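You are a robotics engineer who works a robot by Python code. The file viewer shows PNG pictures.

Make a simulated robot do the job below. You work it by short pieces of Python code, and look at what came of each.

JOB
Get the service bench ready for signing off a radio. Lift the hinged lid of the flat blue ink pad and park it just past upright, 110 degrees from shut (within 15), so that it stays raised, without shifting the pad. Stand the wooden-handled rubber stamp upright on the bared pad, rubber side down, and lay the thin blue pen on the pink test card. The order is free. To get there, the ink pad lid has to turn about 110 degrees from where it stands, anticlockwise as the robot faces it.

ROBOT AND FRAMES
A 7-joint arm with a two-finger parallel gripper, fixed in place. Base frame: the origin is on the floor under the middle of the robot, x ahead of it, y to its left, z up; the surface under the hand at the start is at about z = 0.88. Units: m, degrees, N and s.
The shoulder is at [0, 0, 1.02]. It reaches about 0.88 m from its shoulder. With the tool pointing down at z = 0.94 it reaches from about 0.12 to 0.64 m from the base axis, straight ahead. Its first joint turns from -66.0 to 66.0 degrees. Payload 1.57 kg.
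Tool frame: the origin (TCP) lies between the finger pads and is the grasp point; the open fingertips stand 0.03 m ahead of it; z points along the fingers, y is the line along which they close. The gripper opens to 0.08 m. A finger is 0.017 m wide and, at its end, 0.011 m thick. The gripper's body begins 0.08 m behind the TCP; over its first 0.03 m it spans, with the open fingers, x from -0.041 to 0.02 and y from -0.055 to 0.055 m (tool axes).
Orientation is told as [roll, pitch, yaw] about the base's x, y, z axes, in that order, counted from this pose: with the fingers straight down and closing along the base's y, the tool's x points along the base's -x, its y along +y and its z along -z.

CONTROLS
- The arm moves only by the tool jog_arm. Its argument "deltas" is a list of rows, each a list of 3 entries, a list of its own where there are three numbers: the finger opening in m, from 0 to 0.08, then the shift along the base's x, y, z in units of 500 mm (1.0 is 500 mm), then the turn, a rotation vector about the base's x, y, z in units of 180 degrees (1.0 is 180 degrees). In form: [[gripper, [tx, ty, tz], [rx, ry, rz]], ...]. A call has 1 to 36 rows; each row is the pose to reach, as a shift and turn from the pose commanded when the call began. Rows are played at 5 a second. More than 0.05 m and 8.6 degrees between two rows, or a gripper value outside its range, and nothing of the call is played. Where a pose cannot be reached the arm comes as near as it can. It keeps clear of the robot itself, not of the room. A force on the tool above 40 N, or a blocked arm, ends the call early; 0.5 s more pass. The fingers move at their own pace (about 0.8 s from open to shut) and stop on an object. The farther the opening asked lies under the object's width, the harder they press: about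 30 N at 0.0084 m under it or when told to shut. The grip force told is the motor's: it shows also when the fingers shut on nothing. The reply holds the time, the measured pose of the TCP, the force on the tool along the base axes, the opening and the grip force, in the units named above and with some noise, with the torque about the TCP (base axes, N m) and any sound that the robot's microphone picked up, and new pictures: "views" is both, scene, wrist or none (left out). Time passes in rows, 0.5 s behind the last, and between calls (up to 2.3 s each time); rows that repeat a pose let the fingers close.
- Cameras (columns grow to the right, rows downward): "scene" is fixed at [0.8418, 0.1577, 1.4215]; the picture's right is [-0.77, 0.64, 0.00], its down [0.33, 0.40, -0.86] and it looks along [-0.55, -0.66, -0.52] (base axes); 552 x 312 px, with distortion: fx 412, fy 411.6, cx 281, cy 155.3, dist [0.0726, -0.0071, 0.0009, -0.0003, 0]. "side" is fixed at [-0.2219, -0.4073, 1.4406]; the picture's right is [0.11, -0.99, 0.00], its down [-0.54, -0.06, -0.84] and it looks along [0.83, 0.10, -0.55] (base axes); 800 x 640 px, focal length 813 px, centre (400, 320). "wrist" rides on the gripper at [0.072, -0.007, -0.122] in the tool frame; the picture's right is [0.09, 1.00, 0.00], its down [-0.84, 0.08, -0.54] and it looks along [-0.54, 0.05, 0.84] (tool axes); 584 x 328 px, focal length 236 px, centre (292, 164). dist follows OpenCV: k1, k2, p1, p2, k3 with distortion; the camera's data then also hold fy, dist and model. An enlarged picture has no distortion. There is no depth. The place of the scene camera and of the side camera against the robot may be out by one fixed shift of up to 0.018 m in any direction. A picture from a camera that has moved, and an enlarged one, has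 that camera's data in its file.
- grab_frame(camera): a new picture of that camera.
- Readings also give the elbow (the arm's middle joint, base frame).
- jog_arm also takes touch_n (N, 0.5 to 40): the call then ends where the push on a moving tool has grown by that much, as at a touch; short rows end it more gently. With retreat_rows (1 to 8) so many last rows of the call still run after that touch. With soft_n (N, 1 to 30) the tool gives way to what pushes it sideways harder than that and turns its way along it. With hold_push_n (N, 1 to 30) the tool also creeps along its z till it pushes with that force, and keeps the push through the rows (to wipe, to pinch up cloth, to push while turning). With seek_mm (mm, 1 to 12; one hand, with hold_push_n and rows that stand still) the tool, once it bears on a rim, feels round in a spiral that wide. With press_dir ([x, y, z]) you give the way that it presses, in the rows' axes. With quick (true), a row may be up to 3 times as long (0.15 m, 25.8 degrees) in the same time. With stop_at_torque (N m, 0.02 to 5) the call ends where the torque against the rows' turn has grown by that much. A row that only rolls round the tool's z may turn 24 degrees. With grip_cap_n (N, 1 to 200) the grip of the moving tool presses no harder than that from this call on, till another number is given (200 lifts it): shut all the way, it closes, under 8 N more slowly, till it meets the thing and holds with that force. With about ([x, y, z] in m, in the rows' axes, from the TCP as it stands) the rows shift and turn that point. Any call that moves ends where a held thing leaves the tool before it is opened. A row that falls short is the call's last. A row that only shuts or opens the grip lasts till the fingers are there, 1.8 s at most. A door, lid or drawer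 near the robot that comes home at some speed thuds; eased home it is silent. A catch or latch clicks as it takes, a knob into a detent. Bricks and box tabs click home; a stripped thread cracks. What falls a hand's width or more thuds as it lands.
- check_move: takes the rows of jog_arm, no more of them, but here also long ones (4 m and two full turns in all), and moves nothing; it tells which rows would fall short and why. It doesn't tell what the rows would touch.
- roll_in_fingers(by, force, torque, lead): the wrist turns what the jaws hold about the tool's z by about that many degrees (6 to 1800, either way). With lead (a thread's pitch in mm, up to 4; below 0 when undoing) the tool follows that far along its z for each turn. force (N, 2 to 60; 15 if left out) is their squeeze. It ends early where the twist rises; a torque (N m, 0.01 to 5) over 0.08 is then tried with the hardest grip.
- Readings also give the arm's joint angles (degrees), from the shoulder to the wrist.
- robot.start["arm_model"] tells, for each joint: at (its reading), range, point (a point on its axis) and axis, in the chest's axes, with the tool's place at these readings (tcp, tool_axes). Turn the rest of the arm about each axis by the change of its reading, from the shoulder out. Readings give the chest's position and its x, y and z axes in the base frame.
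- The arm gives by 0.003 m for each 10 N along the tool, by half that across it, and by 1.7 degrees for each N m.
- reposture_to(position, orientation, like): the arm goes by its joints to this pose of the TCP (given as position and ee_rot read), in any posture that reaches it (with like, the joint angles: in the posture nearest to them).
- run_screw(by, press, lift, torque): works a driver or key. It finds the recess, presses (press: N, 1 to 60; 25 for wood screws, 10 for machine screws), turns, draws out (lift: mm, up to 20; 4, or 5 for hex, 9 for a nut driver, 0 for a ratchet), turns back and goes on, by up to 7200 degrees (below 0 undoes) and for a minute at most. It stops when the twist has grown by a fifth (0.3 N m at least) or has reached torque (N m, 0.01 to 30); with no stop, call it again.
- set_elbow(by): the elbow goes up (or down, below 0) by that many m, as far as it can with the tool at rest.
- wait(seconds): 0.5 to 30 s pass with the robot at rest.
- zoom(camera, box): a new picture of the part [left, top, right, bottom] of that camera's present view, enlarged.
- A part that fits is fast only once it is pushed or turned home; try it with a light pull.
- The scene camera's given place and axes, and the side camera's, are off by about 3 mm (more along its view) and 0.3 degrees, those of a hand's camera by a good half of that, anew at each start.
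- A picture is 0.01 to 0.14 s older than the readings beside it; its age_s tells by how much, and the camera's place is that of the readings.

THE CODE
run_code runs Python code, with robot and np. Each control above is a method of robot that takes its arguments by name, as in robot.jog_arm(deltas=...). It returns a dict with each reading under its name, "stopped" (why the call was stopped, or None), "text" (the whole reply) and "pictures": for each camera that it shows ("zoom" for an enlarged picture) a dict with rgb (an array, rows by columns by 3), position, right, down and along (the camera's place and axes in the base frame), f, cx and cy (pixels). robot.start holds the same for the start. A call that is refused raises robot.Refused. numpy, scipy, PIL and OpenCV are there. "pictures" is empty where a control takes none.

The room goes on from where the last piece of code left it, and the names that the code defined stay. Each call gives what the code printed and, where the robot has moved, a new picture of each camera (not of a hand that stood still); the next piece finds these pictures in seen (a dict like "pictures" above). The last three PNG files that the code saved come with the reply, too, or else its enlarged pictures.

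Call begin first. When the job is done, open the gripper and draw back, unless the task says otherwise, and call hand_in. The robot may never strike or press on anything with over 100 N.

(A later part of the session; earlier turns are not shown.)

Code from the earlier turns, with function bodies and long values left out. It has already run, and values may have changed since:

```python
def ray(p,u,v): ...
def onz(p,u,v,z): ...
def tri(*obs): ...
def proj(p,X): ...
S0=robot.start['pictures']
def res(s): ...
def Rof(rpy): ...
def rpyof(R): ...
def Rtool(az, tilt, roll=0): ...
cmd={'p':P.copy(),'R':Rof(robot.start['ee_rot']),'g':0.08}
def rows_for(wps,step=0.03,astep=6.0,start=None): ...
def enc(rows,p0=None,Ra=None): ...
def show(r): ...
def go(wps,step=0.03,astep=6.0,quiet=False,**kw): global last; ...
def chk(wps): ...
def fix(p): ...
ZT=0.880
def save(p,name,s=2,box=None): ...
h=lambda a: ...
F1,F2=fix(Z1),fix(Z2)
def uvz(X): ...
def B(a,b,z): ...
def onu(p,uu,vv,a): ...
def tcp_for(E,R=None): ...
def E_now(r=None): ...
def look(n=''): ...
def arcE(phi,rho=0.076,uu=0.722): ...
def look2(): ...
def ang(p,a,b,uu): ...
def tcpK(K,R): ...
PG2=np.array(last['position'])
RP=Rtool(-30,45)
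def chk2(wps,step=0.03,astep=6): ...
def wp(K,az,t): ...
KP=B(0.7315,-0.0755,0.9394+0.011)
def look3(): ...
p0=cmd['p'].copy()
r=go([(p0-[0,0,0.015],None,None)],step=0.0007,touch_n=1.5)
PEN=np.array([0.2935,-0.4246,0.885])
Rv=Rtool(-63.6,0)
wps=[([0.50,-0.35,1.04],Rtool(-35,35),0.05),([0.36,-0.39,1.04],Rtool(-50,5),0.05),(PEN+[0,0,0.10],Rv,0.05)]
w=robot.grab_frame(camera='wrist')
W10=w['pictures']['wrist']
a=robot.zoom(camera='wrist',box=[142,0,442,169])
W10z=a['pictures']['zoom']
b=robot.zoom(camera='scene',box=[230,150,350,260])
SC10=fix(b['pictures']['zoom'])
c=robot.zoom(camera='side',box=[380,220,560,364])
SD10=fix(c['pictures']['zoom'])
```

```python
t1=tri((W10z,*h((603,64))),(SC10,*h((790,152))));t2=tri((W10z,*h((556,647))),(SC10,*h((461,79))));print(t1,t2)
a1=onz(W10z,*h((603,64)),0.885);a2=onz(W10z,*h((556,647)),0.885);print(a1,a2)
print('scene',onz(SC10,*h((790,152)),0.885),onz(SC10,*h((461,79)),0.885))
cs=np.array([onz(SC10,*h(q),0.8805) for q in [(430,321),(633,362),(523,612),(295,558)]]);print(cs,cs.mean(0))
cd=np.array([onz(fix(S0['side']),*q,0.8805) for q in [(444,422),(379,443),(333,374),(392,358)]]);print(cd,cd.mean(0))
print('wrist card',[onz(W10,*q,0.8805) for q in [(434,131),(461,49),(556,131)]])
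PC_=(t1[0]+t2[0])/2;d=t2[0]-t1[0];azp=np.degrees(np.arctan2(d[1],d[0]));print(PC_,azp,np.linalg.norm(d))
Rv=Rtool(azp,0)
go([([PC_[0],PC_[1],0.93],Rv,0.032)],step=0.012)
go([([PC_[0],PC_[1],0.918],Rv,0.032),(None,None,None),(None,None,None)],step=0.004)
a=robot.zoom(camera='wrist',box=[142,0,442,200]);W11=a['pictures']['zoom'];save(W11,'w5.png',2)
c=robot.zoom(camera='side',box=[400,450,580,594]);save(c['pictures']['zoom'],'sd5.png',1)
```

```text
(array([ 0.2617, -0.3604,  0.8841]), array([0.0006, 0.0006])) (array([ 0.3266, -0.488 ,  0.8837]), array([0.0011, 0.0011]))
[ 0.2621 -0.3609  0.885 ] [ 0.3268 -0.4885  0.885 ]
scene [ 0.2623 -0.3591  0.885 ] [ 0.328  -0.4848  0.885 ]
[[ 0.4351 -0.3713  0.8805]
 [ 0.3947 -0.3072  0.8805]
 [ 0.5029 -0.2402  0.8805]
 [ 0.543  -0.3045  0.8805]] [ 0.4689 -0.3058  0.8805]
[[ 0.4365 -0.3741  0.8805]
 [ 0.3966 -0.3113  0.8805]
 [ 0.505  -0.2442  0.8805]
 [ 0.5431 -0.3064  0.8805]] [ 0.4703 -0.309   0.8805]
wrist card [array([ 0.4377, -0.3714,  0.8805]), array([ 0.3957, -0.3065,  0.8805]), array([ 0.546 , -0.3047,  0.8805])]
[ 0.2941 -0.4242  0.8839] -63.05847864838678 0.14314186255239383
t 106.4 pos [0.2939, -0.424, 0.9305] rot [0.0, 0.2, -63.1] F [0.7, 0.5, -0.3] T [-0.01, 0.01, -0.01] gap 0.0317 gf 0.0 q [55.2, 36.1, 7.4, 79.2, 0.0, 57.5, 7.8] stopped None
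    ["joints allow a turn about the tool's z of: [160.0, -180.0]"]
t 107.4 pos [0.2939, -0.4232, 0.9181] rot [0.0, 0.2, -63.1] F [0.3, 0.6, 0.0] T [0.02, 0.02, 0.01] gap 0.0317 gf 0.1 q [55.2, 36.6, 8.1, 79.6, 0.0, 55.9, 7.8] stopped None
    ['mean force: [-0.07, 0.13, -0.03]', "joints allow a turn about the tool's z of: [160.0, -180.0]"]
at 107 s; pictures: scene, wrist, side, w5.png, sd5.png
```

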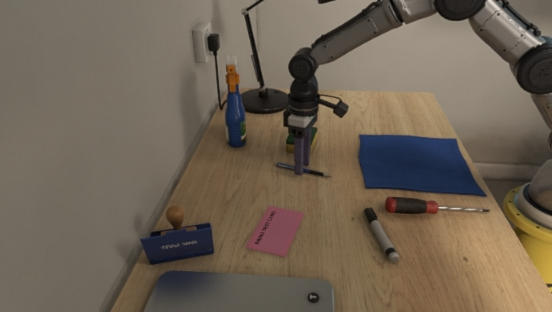

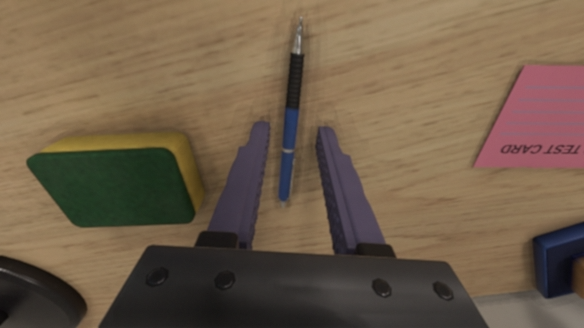

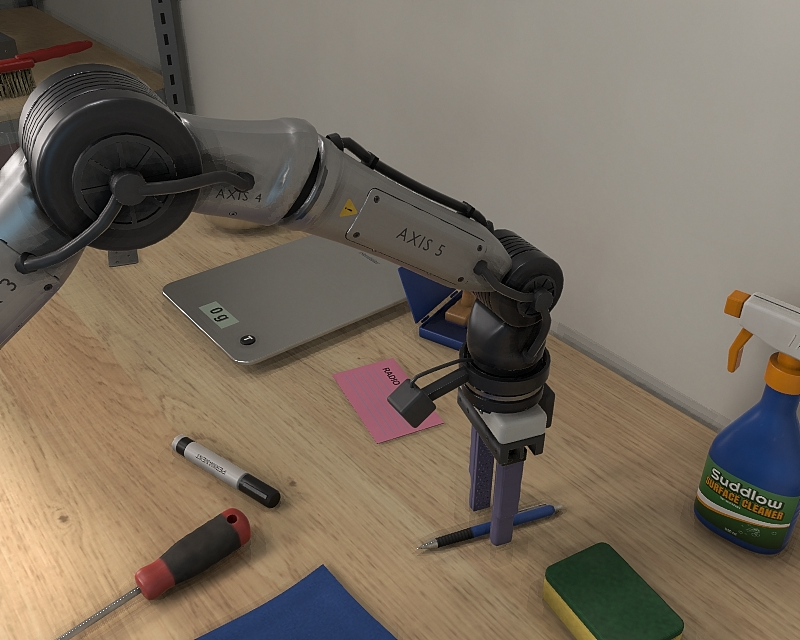

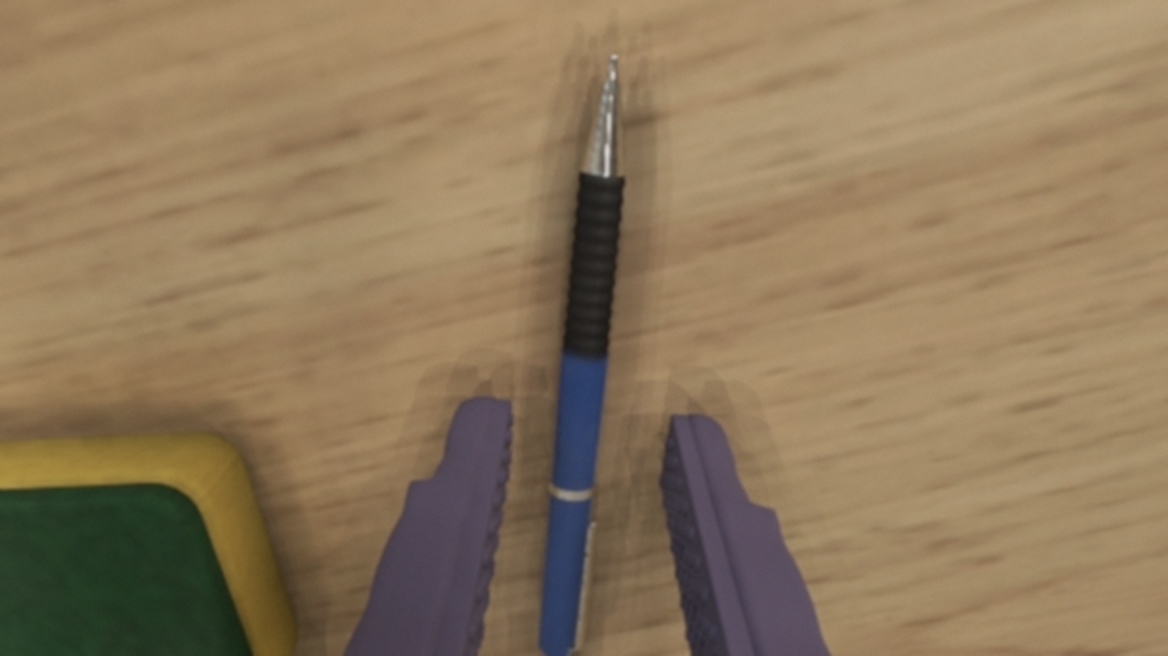

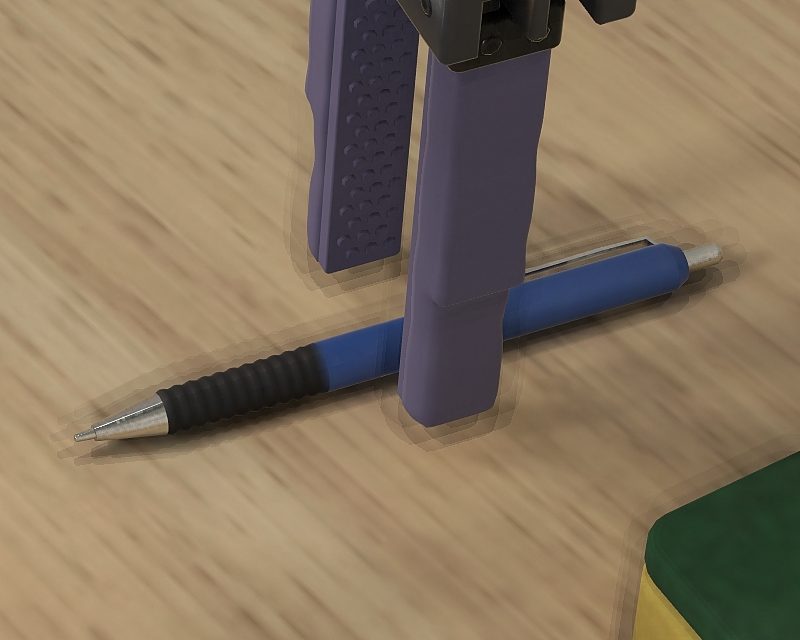

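```python
g=np.array([PC_[0],PC_[1],0.9118])-0.0012*Rv[:,1]+0.002*(-Rv[:,0])
go([(g,Rv,0.024),(None,None,None),(None,None,None)],step=0.002)
go([(None,None,0.0)]+[(None,None,None)]*5,grip_cap_n=14)
PG3=np.array(last['position'])
go([(cmd['p']+[0,0,0.01],None,None)],step=0.003)
go([(cmd['p']+[0,0,0.04],None,None),(None,None,None),(None,None,None)],step=0.01)
a=robot.zoom(camera='wrist',box=[112,10,472,212]);W12=a['pictures']['zoom'];save(W12,'w5.png',2)
c=robot.zoom(camera='side',box=[400,420,580,564]);save(c['pictures']['zoom'],'sd5.png',1)
```

```text
t 108.7 pos [0.2929, -0.4264, 0.9125] rot [0.0, 0.2, -63.1] F [0.2, 0.2, 0.1] T [0.01, 0.01, 0.0] gap 0.0238 gf 0.0 q [55.5, 37.2, 8.4, 79.3, 0.0, 55.3, 7.6] stopped None
    ['mean force: [0.15, -0.24, -0.33]', "joints allow a turn about the tool's z of: [160.0, -180.0]"]
t 110.9 pos [0.293, -0.4264, 0.9127] rot [0.0, 0.1, -63.1] F [0.6, 0.1, 0.4] T [0.02, 0.02, 0.03] gap 0.0092 gf 18.1 q [55.4, 37.2, 8.4, 79.4, 0.0, 55.3, 7.6] stopped None
    ['mean force: [-0.03, 0.05, 0.24]', "joints allow a turn about the tool's z of: [160.0, -180.0]"]
t 112.1 pos [0.2943, -0.4247, 0.9217] rot [0.0, 0.1, -63.1] F [0.3, -0.1, 0.2] T [0.02, 0.0, -0.01] gap 0.0092 gf 18.1 q [55.3, 36.6, 7.9, 79.1, 0.0, 56.6, 7.7] stopped None
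    ["joints allow a turn about the tool's z of: [160.0, -180.0]"]
t 113.4 pos [0.2925, -0.4256, 0.9624] rot [0.0, 0.1, -63.1] F [0.4, 1.3, 0.8] T [-0.01, 0.0, -0.02] gap 0.0092 gf 18.2 q [55.4, 34.7, 5.8, 77.5, 0.0, 62.1, 7.6] stopped None
    ['mean force: [-0.03, 0.25, 0.4]', "joints allow a turn about the tool's z of: [160.0, -180.0]"]
at 113 s; pictures: scene, wrist, side, w5.png, sd5.png
```

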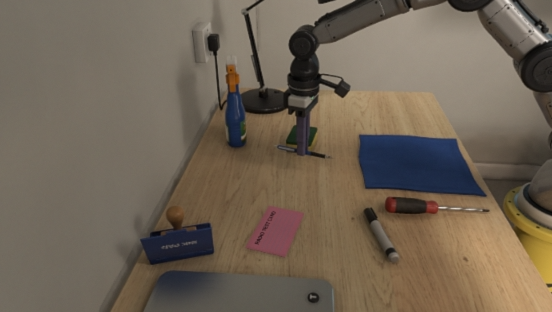

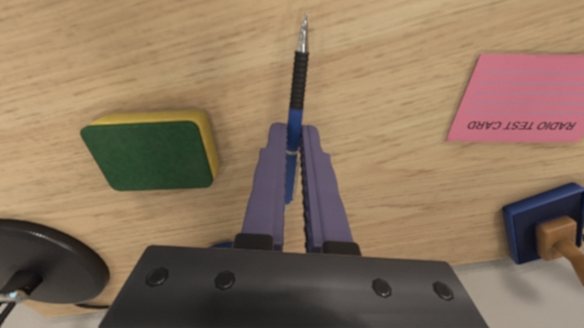

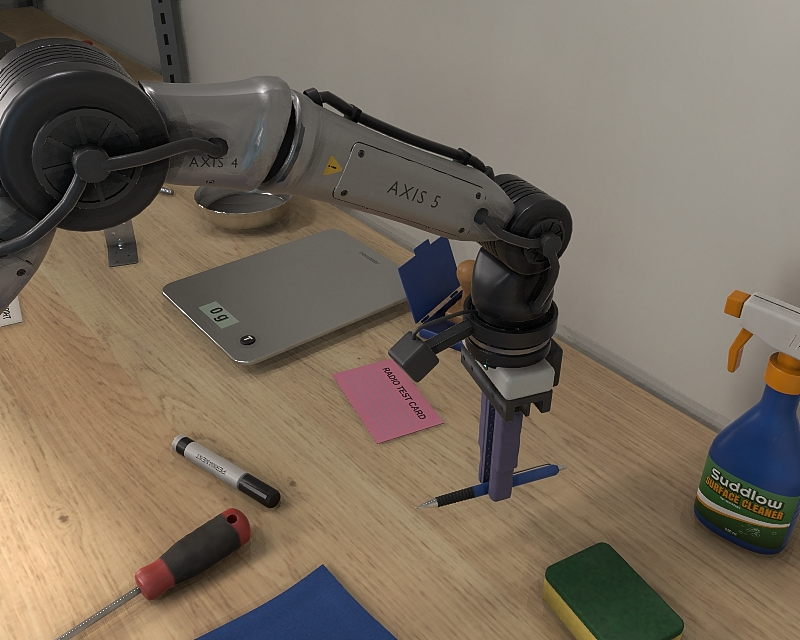

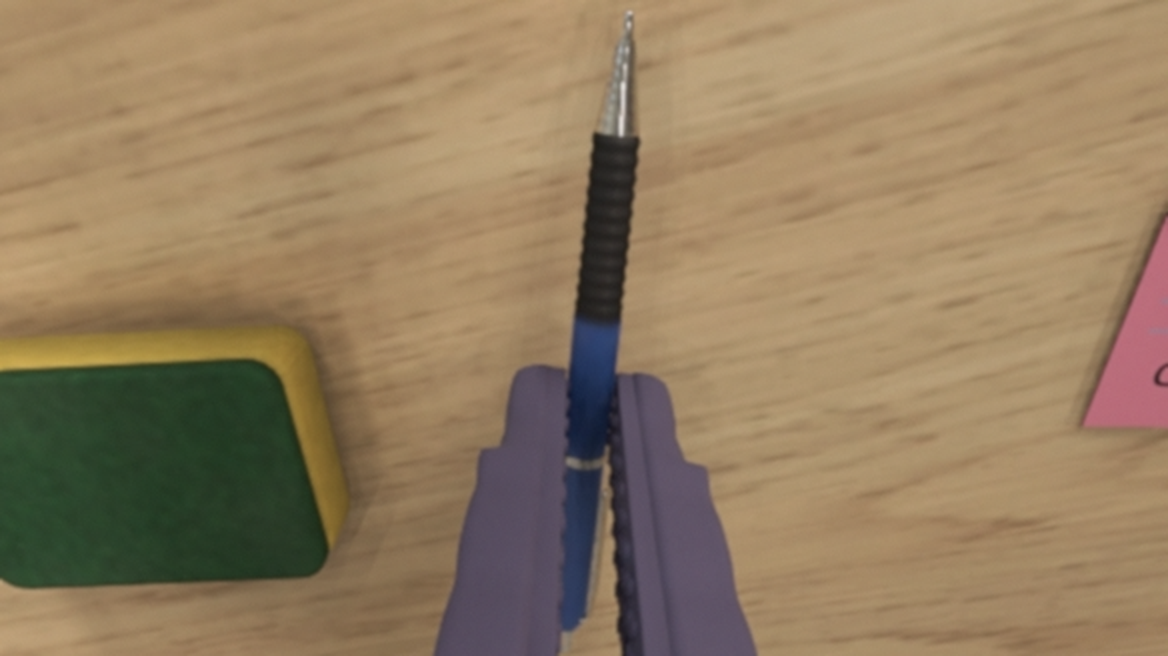

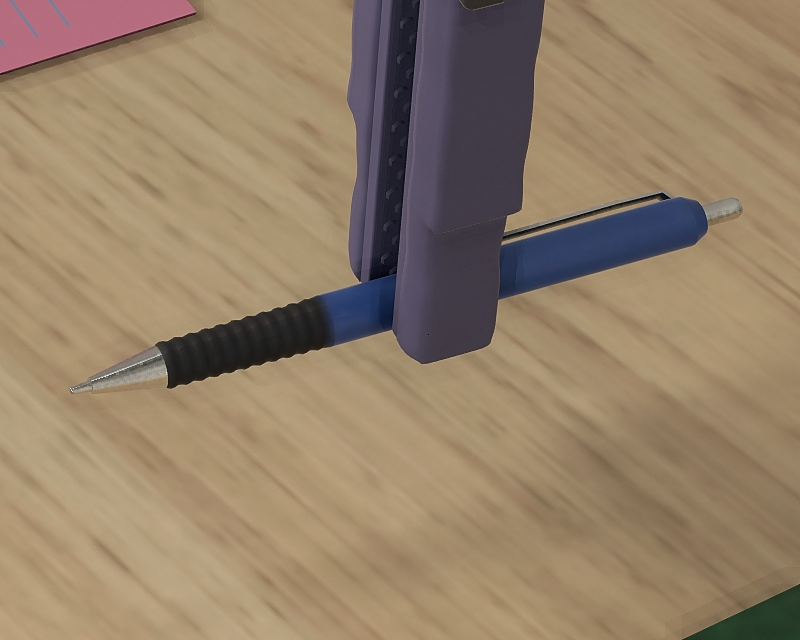

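```python
Rc=Rtool(5,0);CC=np.array([0.4705,-0.3068,0])+0.002*np.array([np.cos(np.radians(5)),np.sin(np.radians(5)),0])
go([(CC+[0,0,0.96],Rc,None)],step=0.015,astep=4.5)
go([(CC+[0,0,0.92],Rc,None),(None,None,None),(None,None,None)],step=0.008)
p0=cmd['p'].copy()
r=go([(p0-[0,0,0.010],None,None)],step=0.0007,touch_n=1.5)
cmd['R']=Rc.copy();cmd['p']=np.array([p0[0],p0[1],r['position'][2]]);print('rise',r['position'][2]-PG3[2])
a=robot.zoom(camera='wrist',box=[112,10,472,232]);W13=a['pictures']['zoom'];save(W13,'w5.png',2)
b=robot.zoom(camera='scene',box=[220,190,340,265]);save(b['pictures']['zoom'],'sc5.png',2)
```

```text
t 117.2 pos [0.4719, -0.3061, 0.9607] rot [0.0, 0.2, 5.1] F [0.2, -0.5, 0.7] T [0.0, -0.01, 0.0] gap 0.0092 gf 18.0 q [32.9, 43.7, 3.0, 64.4, -0.1, 69.1, -38.1] stopped None
    ["joints allow a turn about the tool's z of: [210.0, -130.0]"]
t 118.7 pos [0.4719, -0.3063, 0.9206] rot [0.1, 0.2, 5.2] F [0.6, 0.1, 0.0] T [0.0, 0.0, -0.02] gap 0.0092 gf 18.1 q [33.0, 44.9, 5.6, 66.4, -0.1, 63.3, -38.0] stopped None
    ['mean force: [0.26, -0.45, -0.31]', "joints allow a turn about the tool's z of: [210.0, -130.0]"]
t 121.4 pos [0.4719, -0.3064, 0.9164] rot [0.1, 0.2, 5.2] F [-1.2, -0.8, 0.2] T [0.01, -0.04, 0.01] gap 0.0092 gf 18.3 q [33.0, 45.1, 5.9, 66.4, -0.1, 62.7, -38.0] stopped stopped in row 11: the force on the tool changed by as much as was asked; the commanded pose now lies on the row's line, as far along as the tool got
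    ["joints allow a turn about the tool's z of: [210.0, -130.0]", "stopped in row 11: the force on the tool changed by as much as was asked; the commanded pose now lies on the row's line, as far along as the tool got"]
!! short/stopped; target [ 0.4725 -0.3066  0.91  ]
rise 0.0037000000000000366
at 121 s; pictures: scene, wrist, side, w5.png, sc5.png
```

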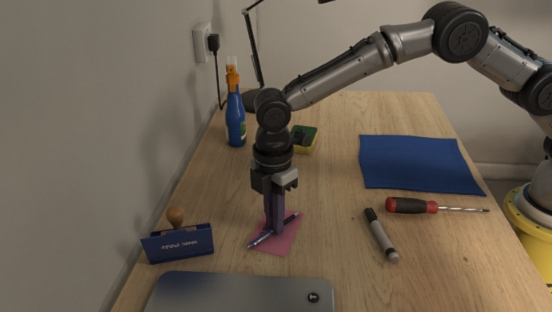

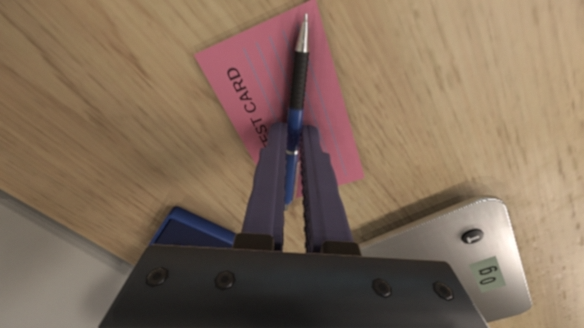

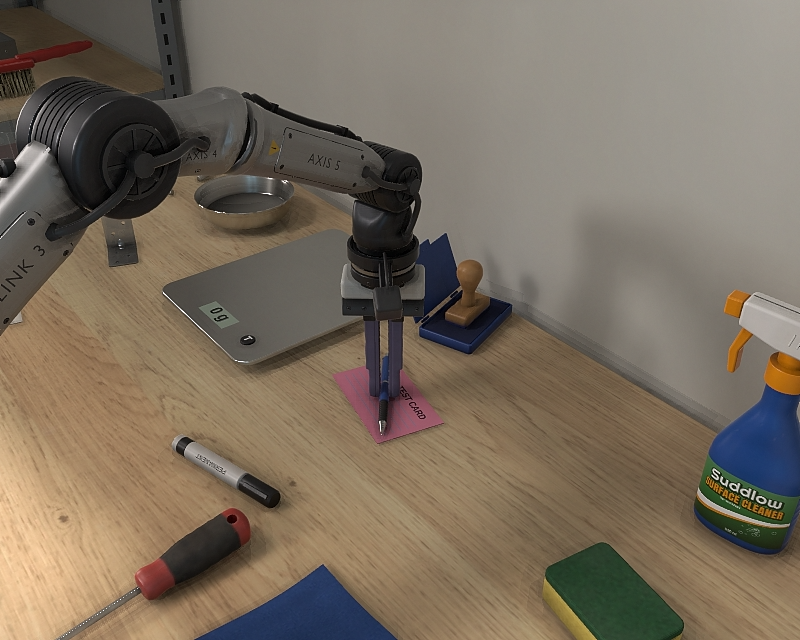

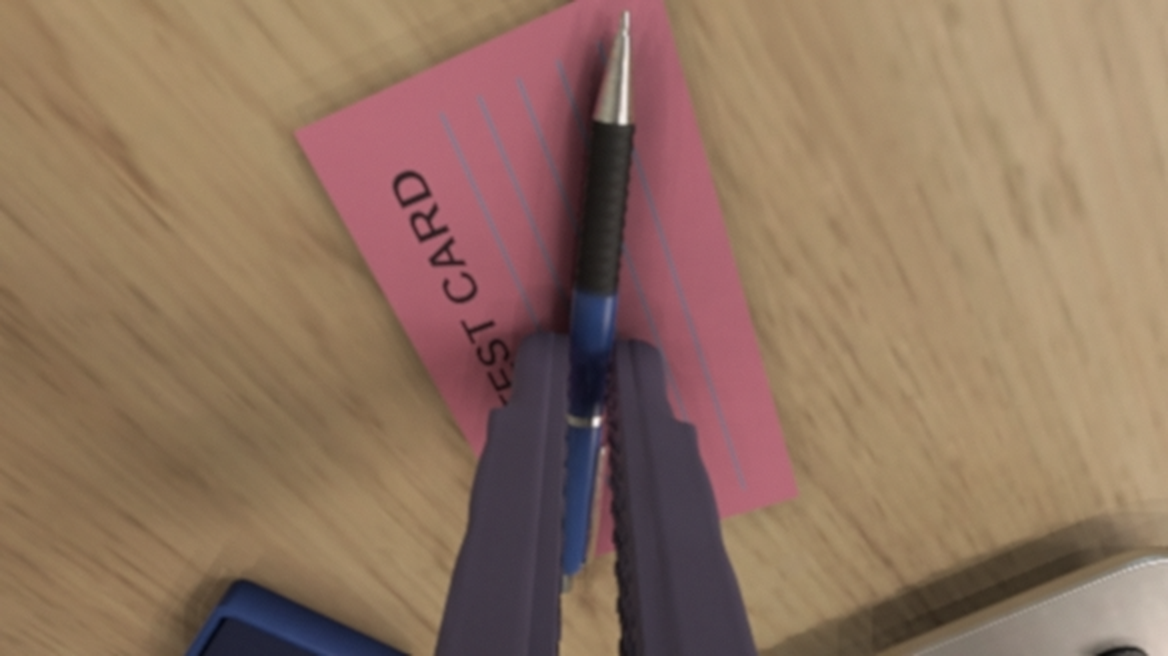

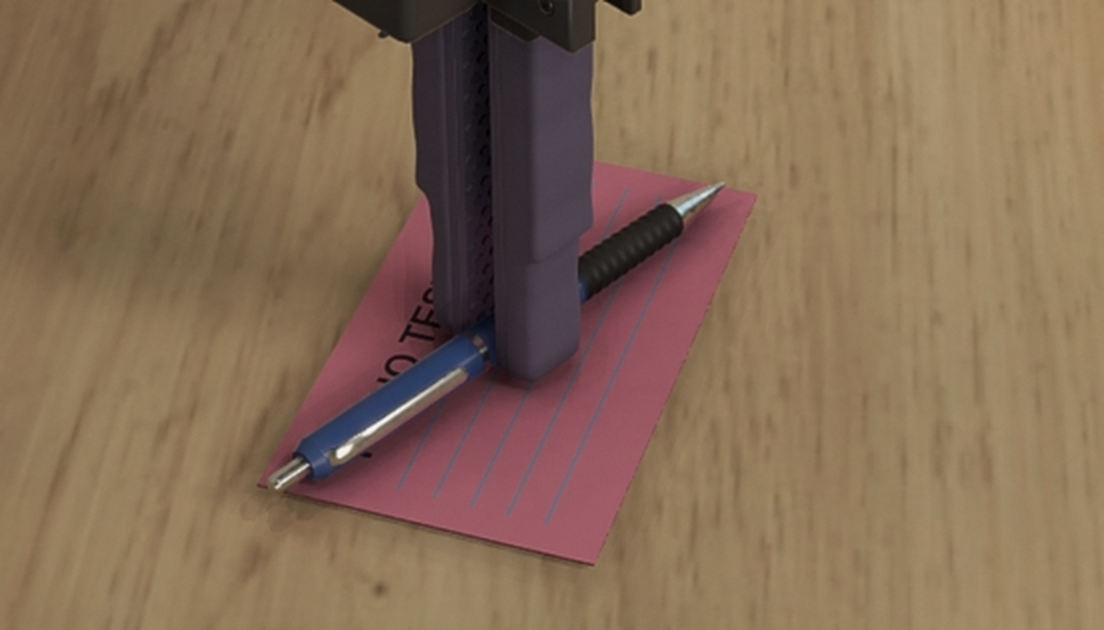

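```python
p0=cmd['p'].copy()
for zt in (0.9150,0.9140,0.9133):
    r=go([([p0[0],p0[1],zt],Rc,None)]+[(None,None,None)]*4,step=0.0007)
    mf=[l for l in r['text'].split('\n') if l.startswith('mean force')]
    fz=eval(mf[0].split(':')[1])[2] if mf else r['wrist_force'][2]
    if fz>1.0: break
b=robot.zoom(camera='scene',box=[220,190,340,265]);save(b['pictures']['zoom'],'sc5.png',2)
```

```text
t 122.7 pos [0.4718, -0.3062, 0.9164] rot [0.0, 0.1, 5.1] F [0.3, -0.5, 4.1] T [-0.02, 0.05, 0.02] gap 0.0092 gf 17.8 q [32.9, 45.0, 6.0, 66.6, -0.2, 62.5, -37.9] stopped None
    ['mean force: [1.07, -0.5, 3.33]', "joints allow a turn about the tool's z of: [210.0, -130.0]"]
at 123 s; pictures: scene, wrist, side, sc5.png
```

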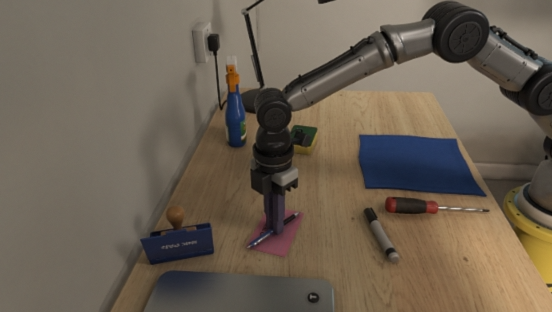

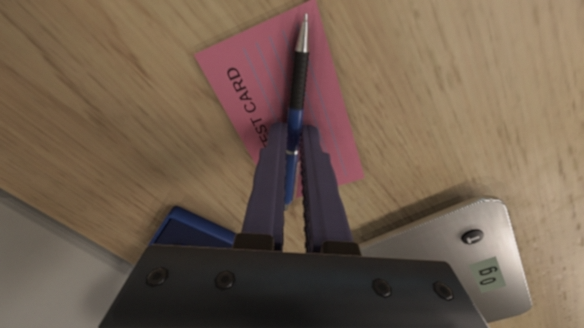

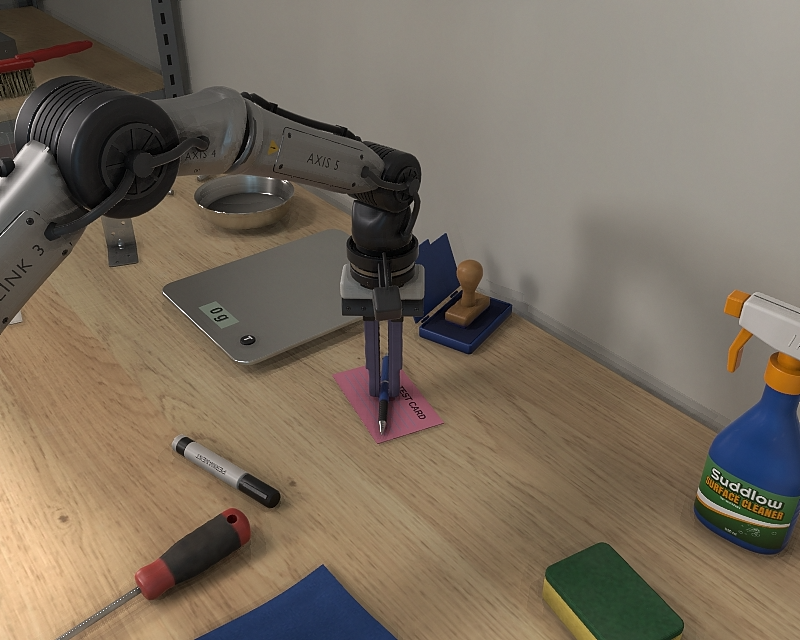

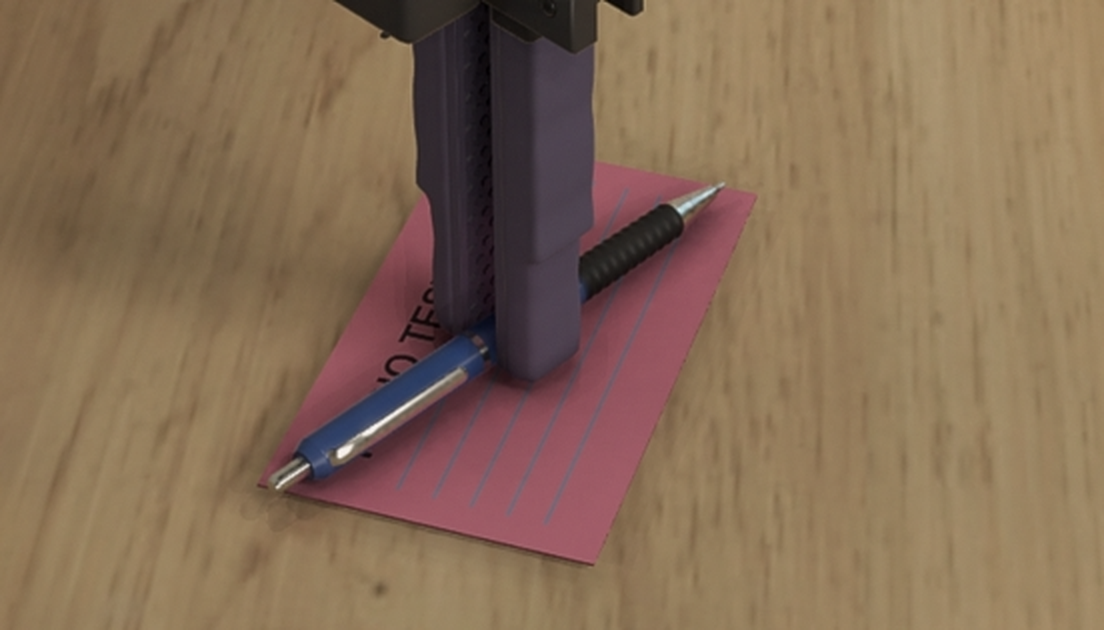

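```python
go([([p0[0],p0[1],0.9160],Rc,None),(None,None,None),(None,None,0.013),(None,None,0.013),(None,None,0.018),(None,None,0.026),(None,None,0.03),(None,None,None),(None,None,None)])
go([(cmd['p']+[0,0,0.03],None,None)],step=0.006)
go([(cmd['p']+[-0.01,0,0.06],None,0.08),([0.30,-0.26,1.16],Rtool(-20,0),0.08),(None,None,None)],step=0.025)
show(robot.wait(seconds=4))
a=robot.zoom(camera='side',box=[380,220,540,364]);FS=fix(a['pictures']['zoom']);save(FS,'f1.png',1)
b=robot.zoom(camera='scene',box=[130,180,320,288]);FC=fix(b['pictures']['zoom']);save(FC,'f2.png',2)
c=robot.zoom(camera='side',box=[320,345,460,457]);save(c['pictures']['zoom'],'f3.png',1)
```

```text
t 125.0 pos [0.4718, -0.3057, 0.9143] rot [0.1, 0.2, 5.1] F [0.3, 0.4, -0.4] T [0.02, 0.01, 0.0] gap 0.0301 gf 0.0 q [32.9, 45.0, 6.0, 66.7, -0.1, 62.5, -37.9] stopped None
    ['mean force: [0.12, 0.13, 0.08]', "joints allow a turn about the tool's z of: [210.0, -130.0]"]
t 126.3 pos [0.473, -0.3079, 0.9431] rot [0.0, 0.1, 5.1] F [1.3, 0.4, 0.2] T [0.0, 0.02, 0.0] gap 0.0301 gf 0.0 q [32.9, 44.1, 4.3, 64.9, -0.1, 66.7, -38.0] stopped None
    ["joints allow a turn about the tool's z of: [210.0, -130.0]"]
t 129.6 pos [0.2989, -0.259, 1.1574] rot [-0.1, 0.0, -20.1] F [0.0, 0.6, -0.1] T [0.01, -0.01, -0.02] gap 0.0798 gf 0.2 q [40.9, 11.7, 0.1, 83.4, -0.1, 84.7, -20.9] stopped None
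    ["joints allow a turn about the tool's z of: [190.0, -150.0]"]
t 133.6 pos [0.2986, -0.2591, 1.1578] rot [-0.1, 0.0, -20.1] F [0.6, -0.8, -0.1] T [-0.01, -0.01, -0.02] gap 0.0798 gf 0.0 q [41.0, 11.7, 0.1, 83.4, -0.1, 84.8, -21.0] stopped None
    ['mean force: [0.08, -0.04, 0.04]']
at 134 s; pictures: scene, wrist, side, f1.png, f2.png, f3.png
```

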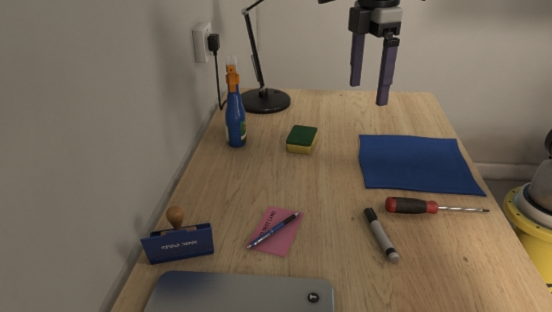

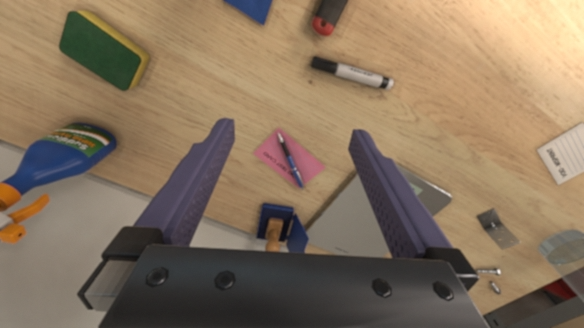

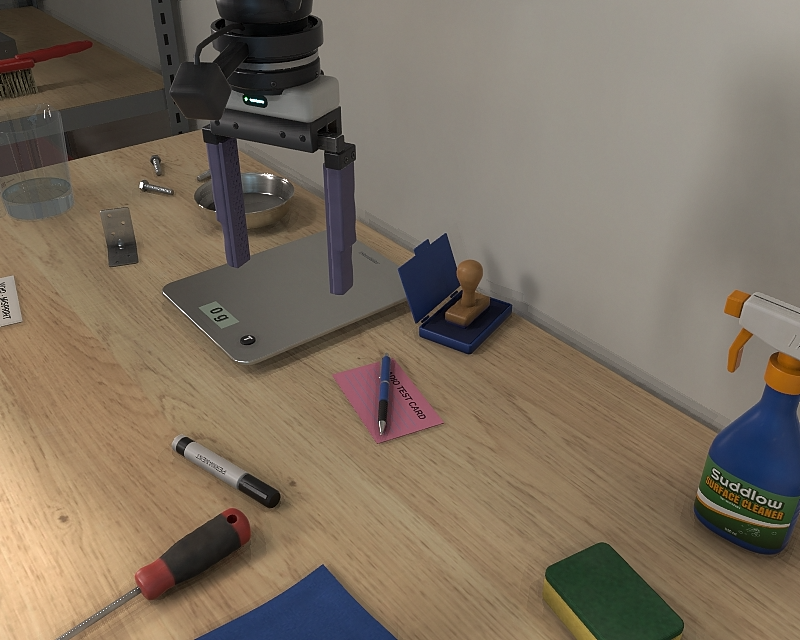

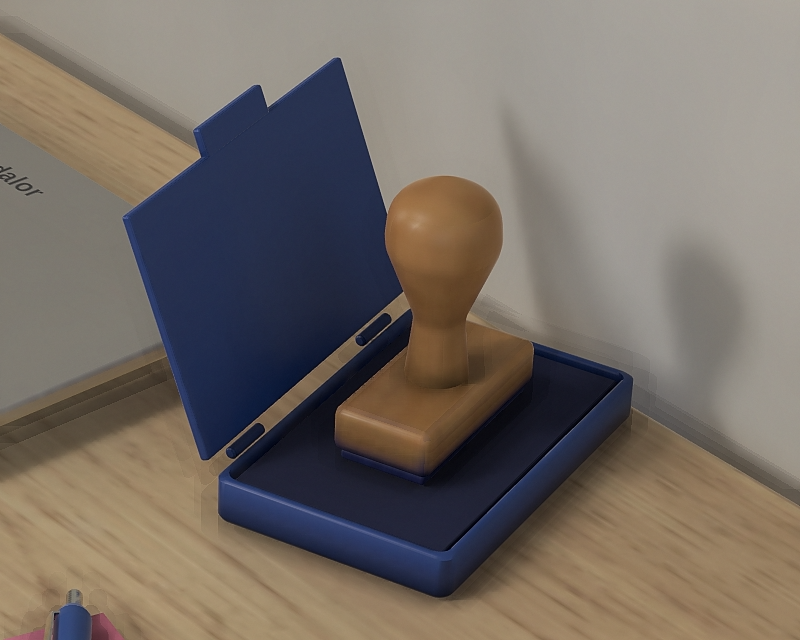

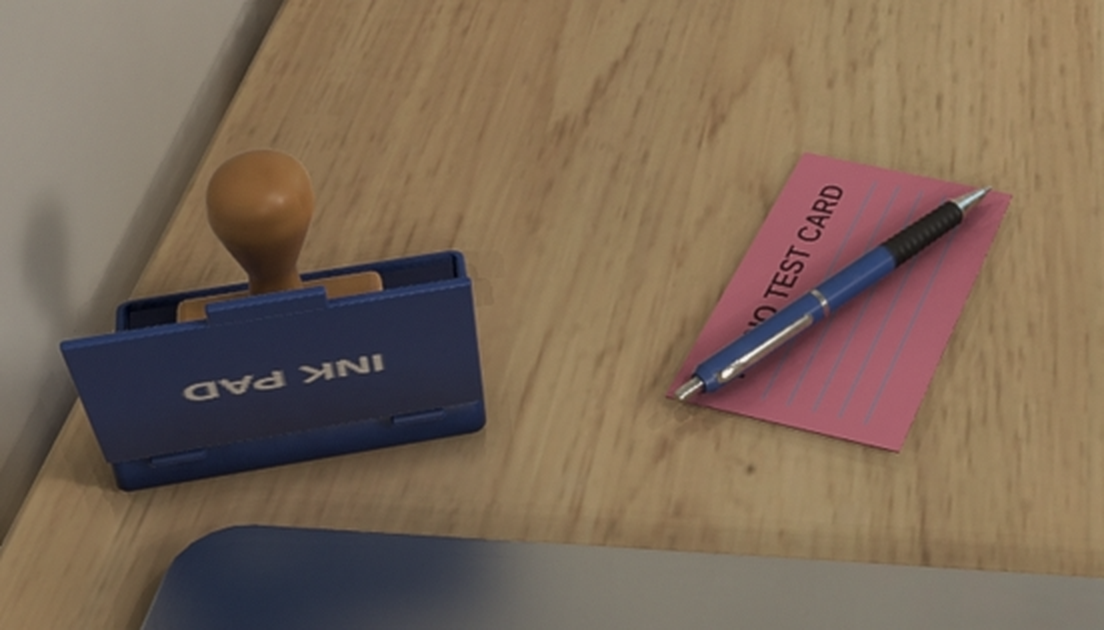

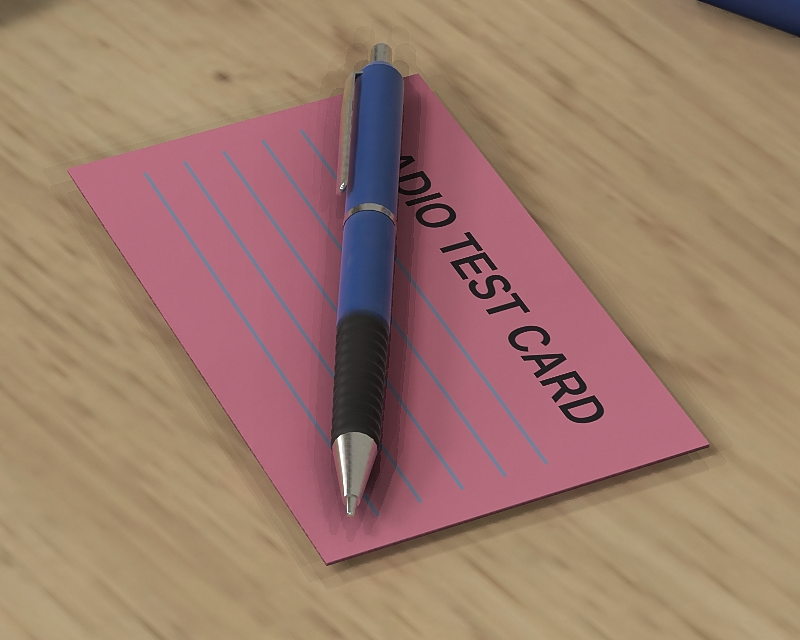

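```python
print('near edge',ang(FS,(201,458),(123,217),0.6775))
X1=tri((FS,201,458),(FC,*h((481,398))))[0];X2=tri((FS,123,217),(FC,*h((470,283))))[0];d=uvz(X2-X1);print('two cameras',np.degrees(np.arctan2(d[2],-d[1])),np.linalg.norm(d))
for a,b in [((412,489),(441,598)),((120,384),(219,513))]:
    print('pad foot shift',uvz(onz(FS,*b,ZT)-onz(F1,*a,ZT)))
```

```text
near edge (np.float64(110.4), np.float64(0.0712), array([ 0.6775, -0.0347,  0.8974]), array([ 0.6775, -0.0099,  0.9642]))
two cameras 110.49848488612743 0.07127441168180648
pad foot shift [-0.      0.0038  0.    ]
pad foot shift [0.0021 0.0037 0.    ]
at 134 s; pictures: none, as the robot has not moved
```

Request:
hand_in()

```text
Handed in.
```

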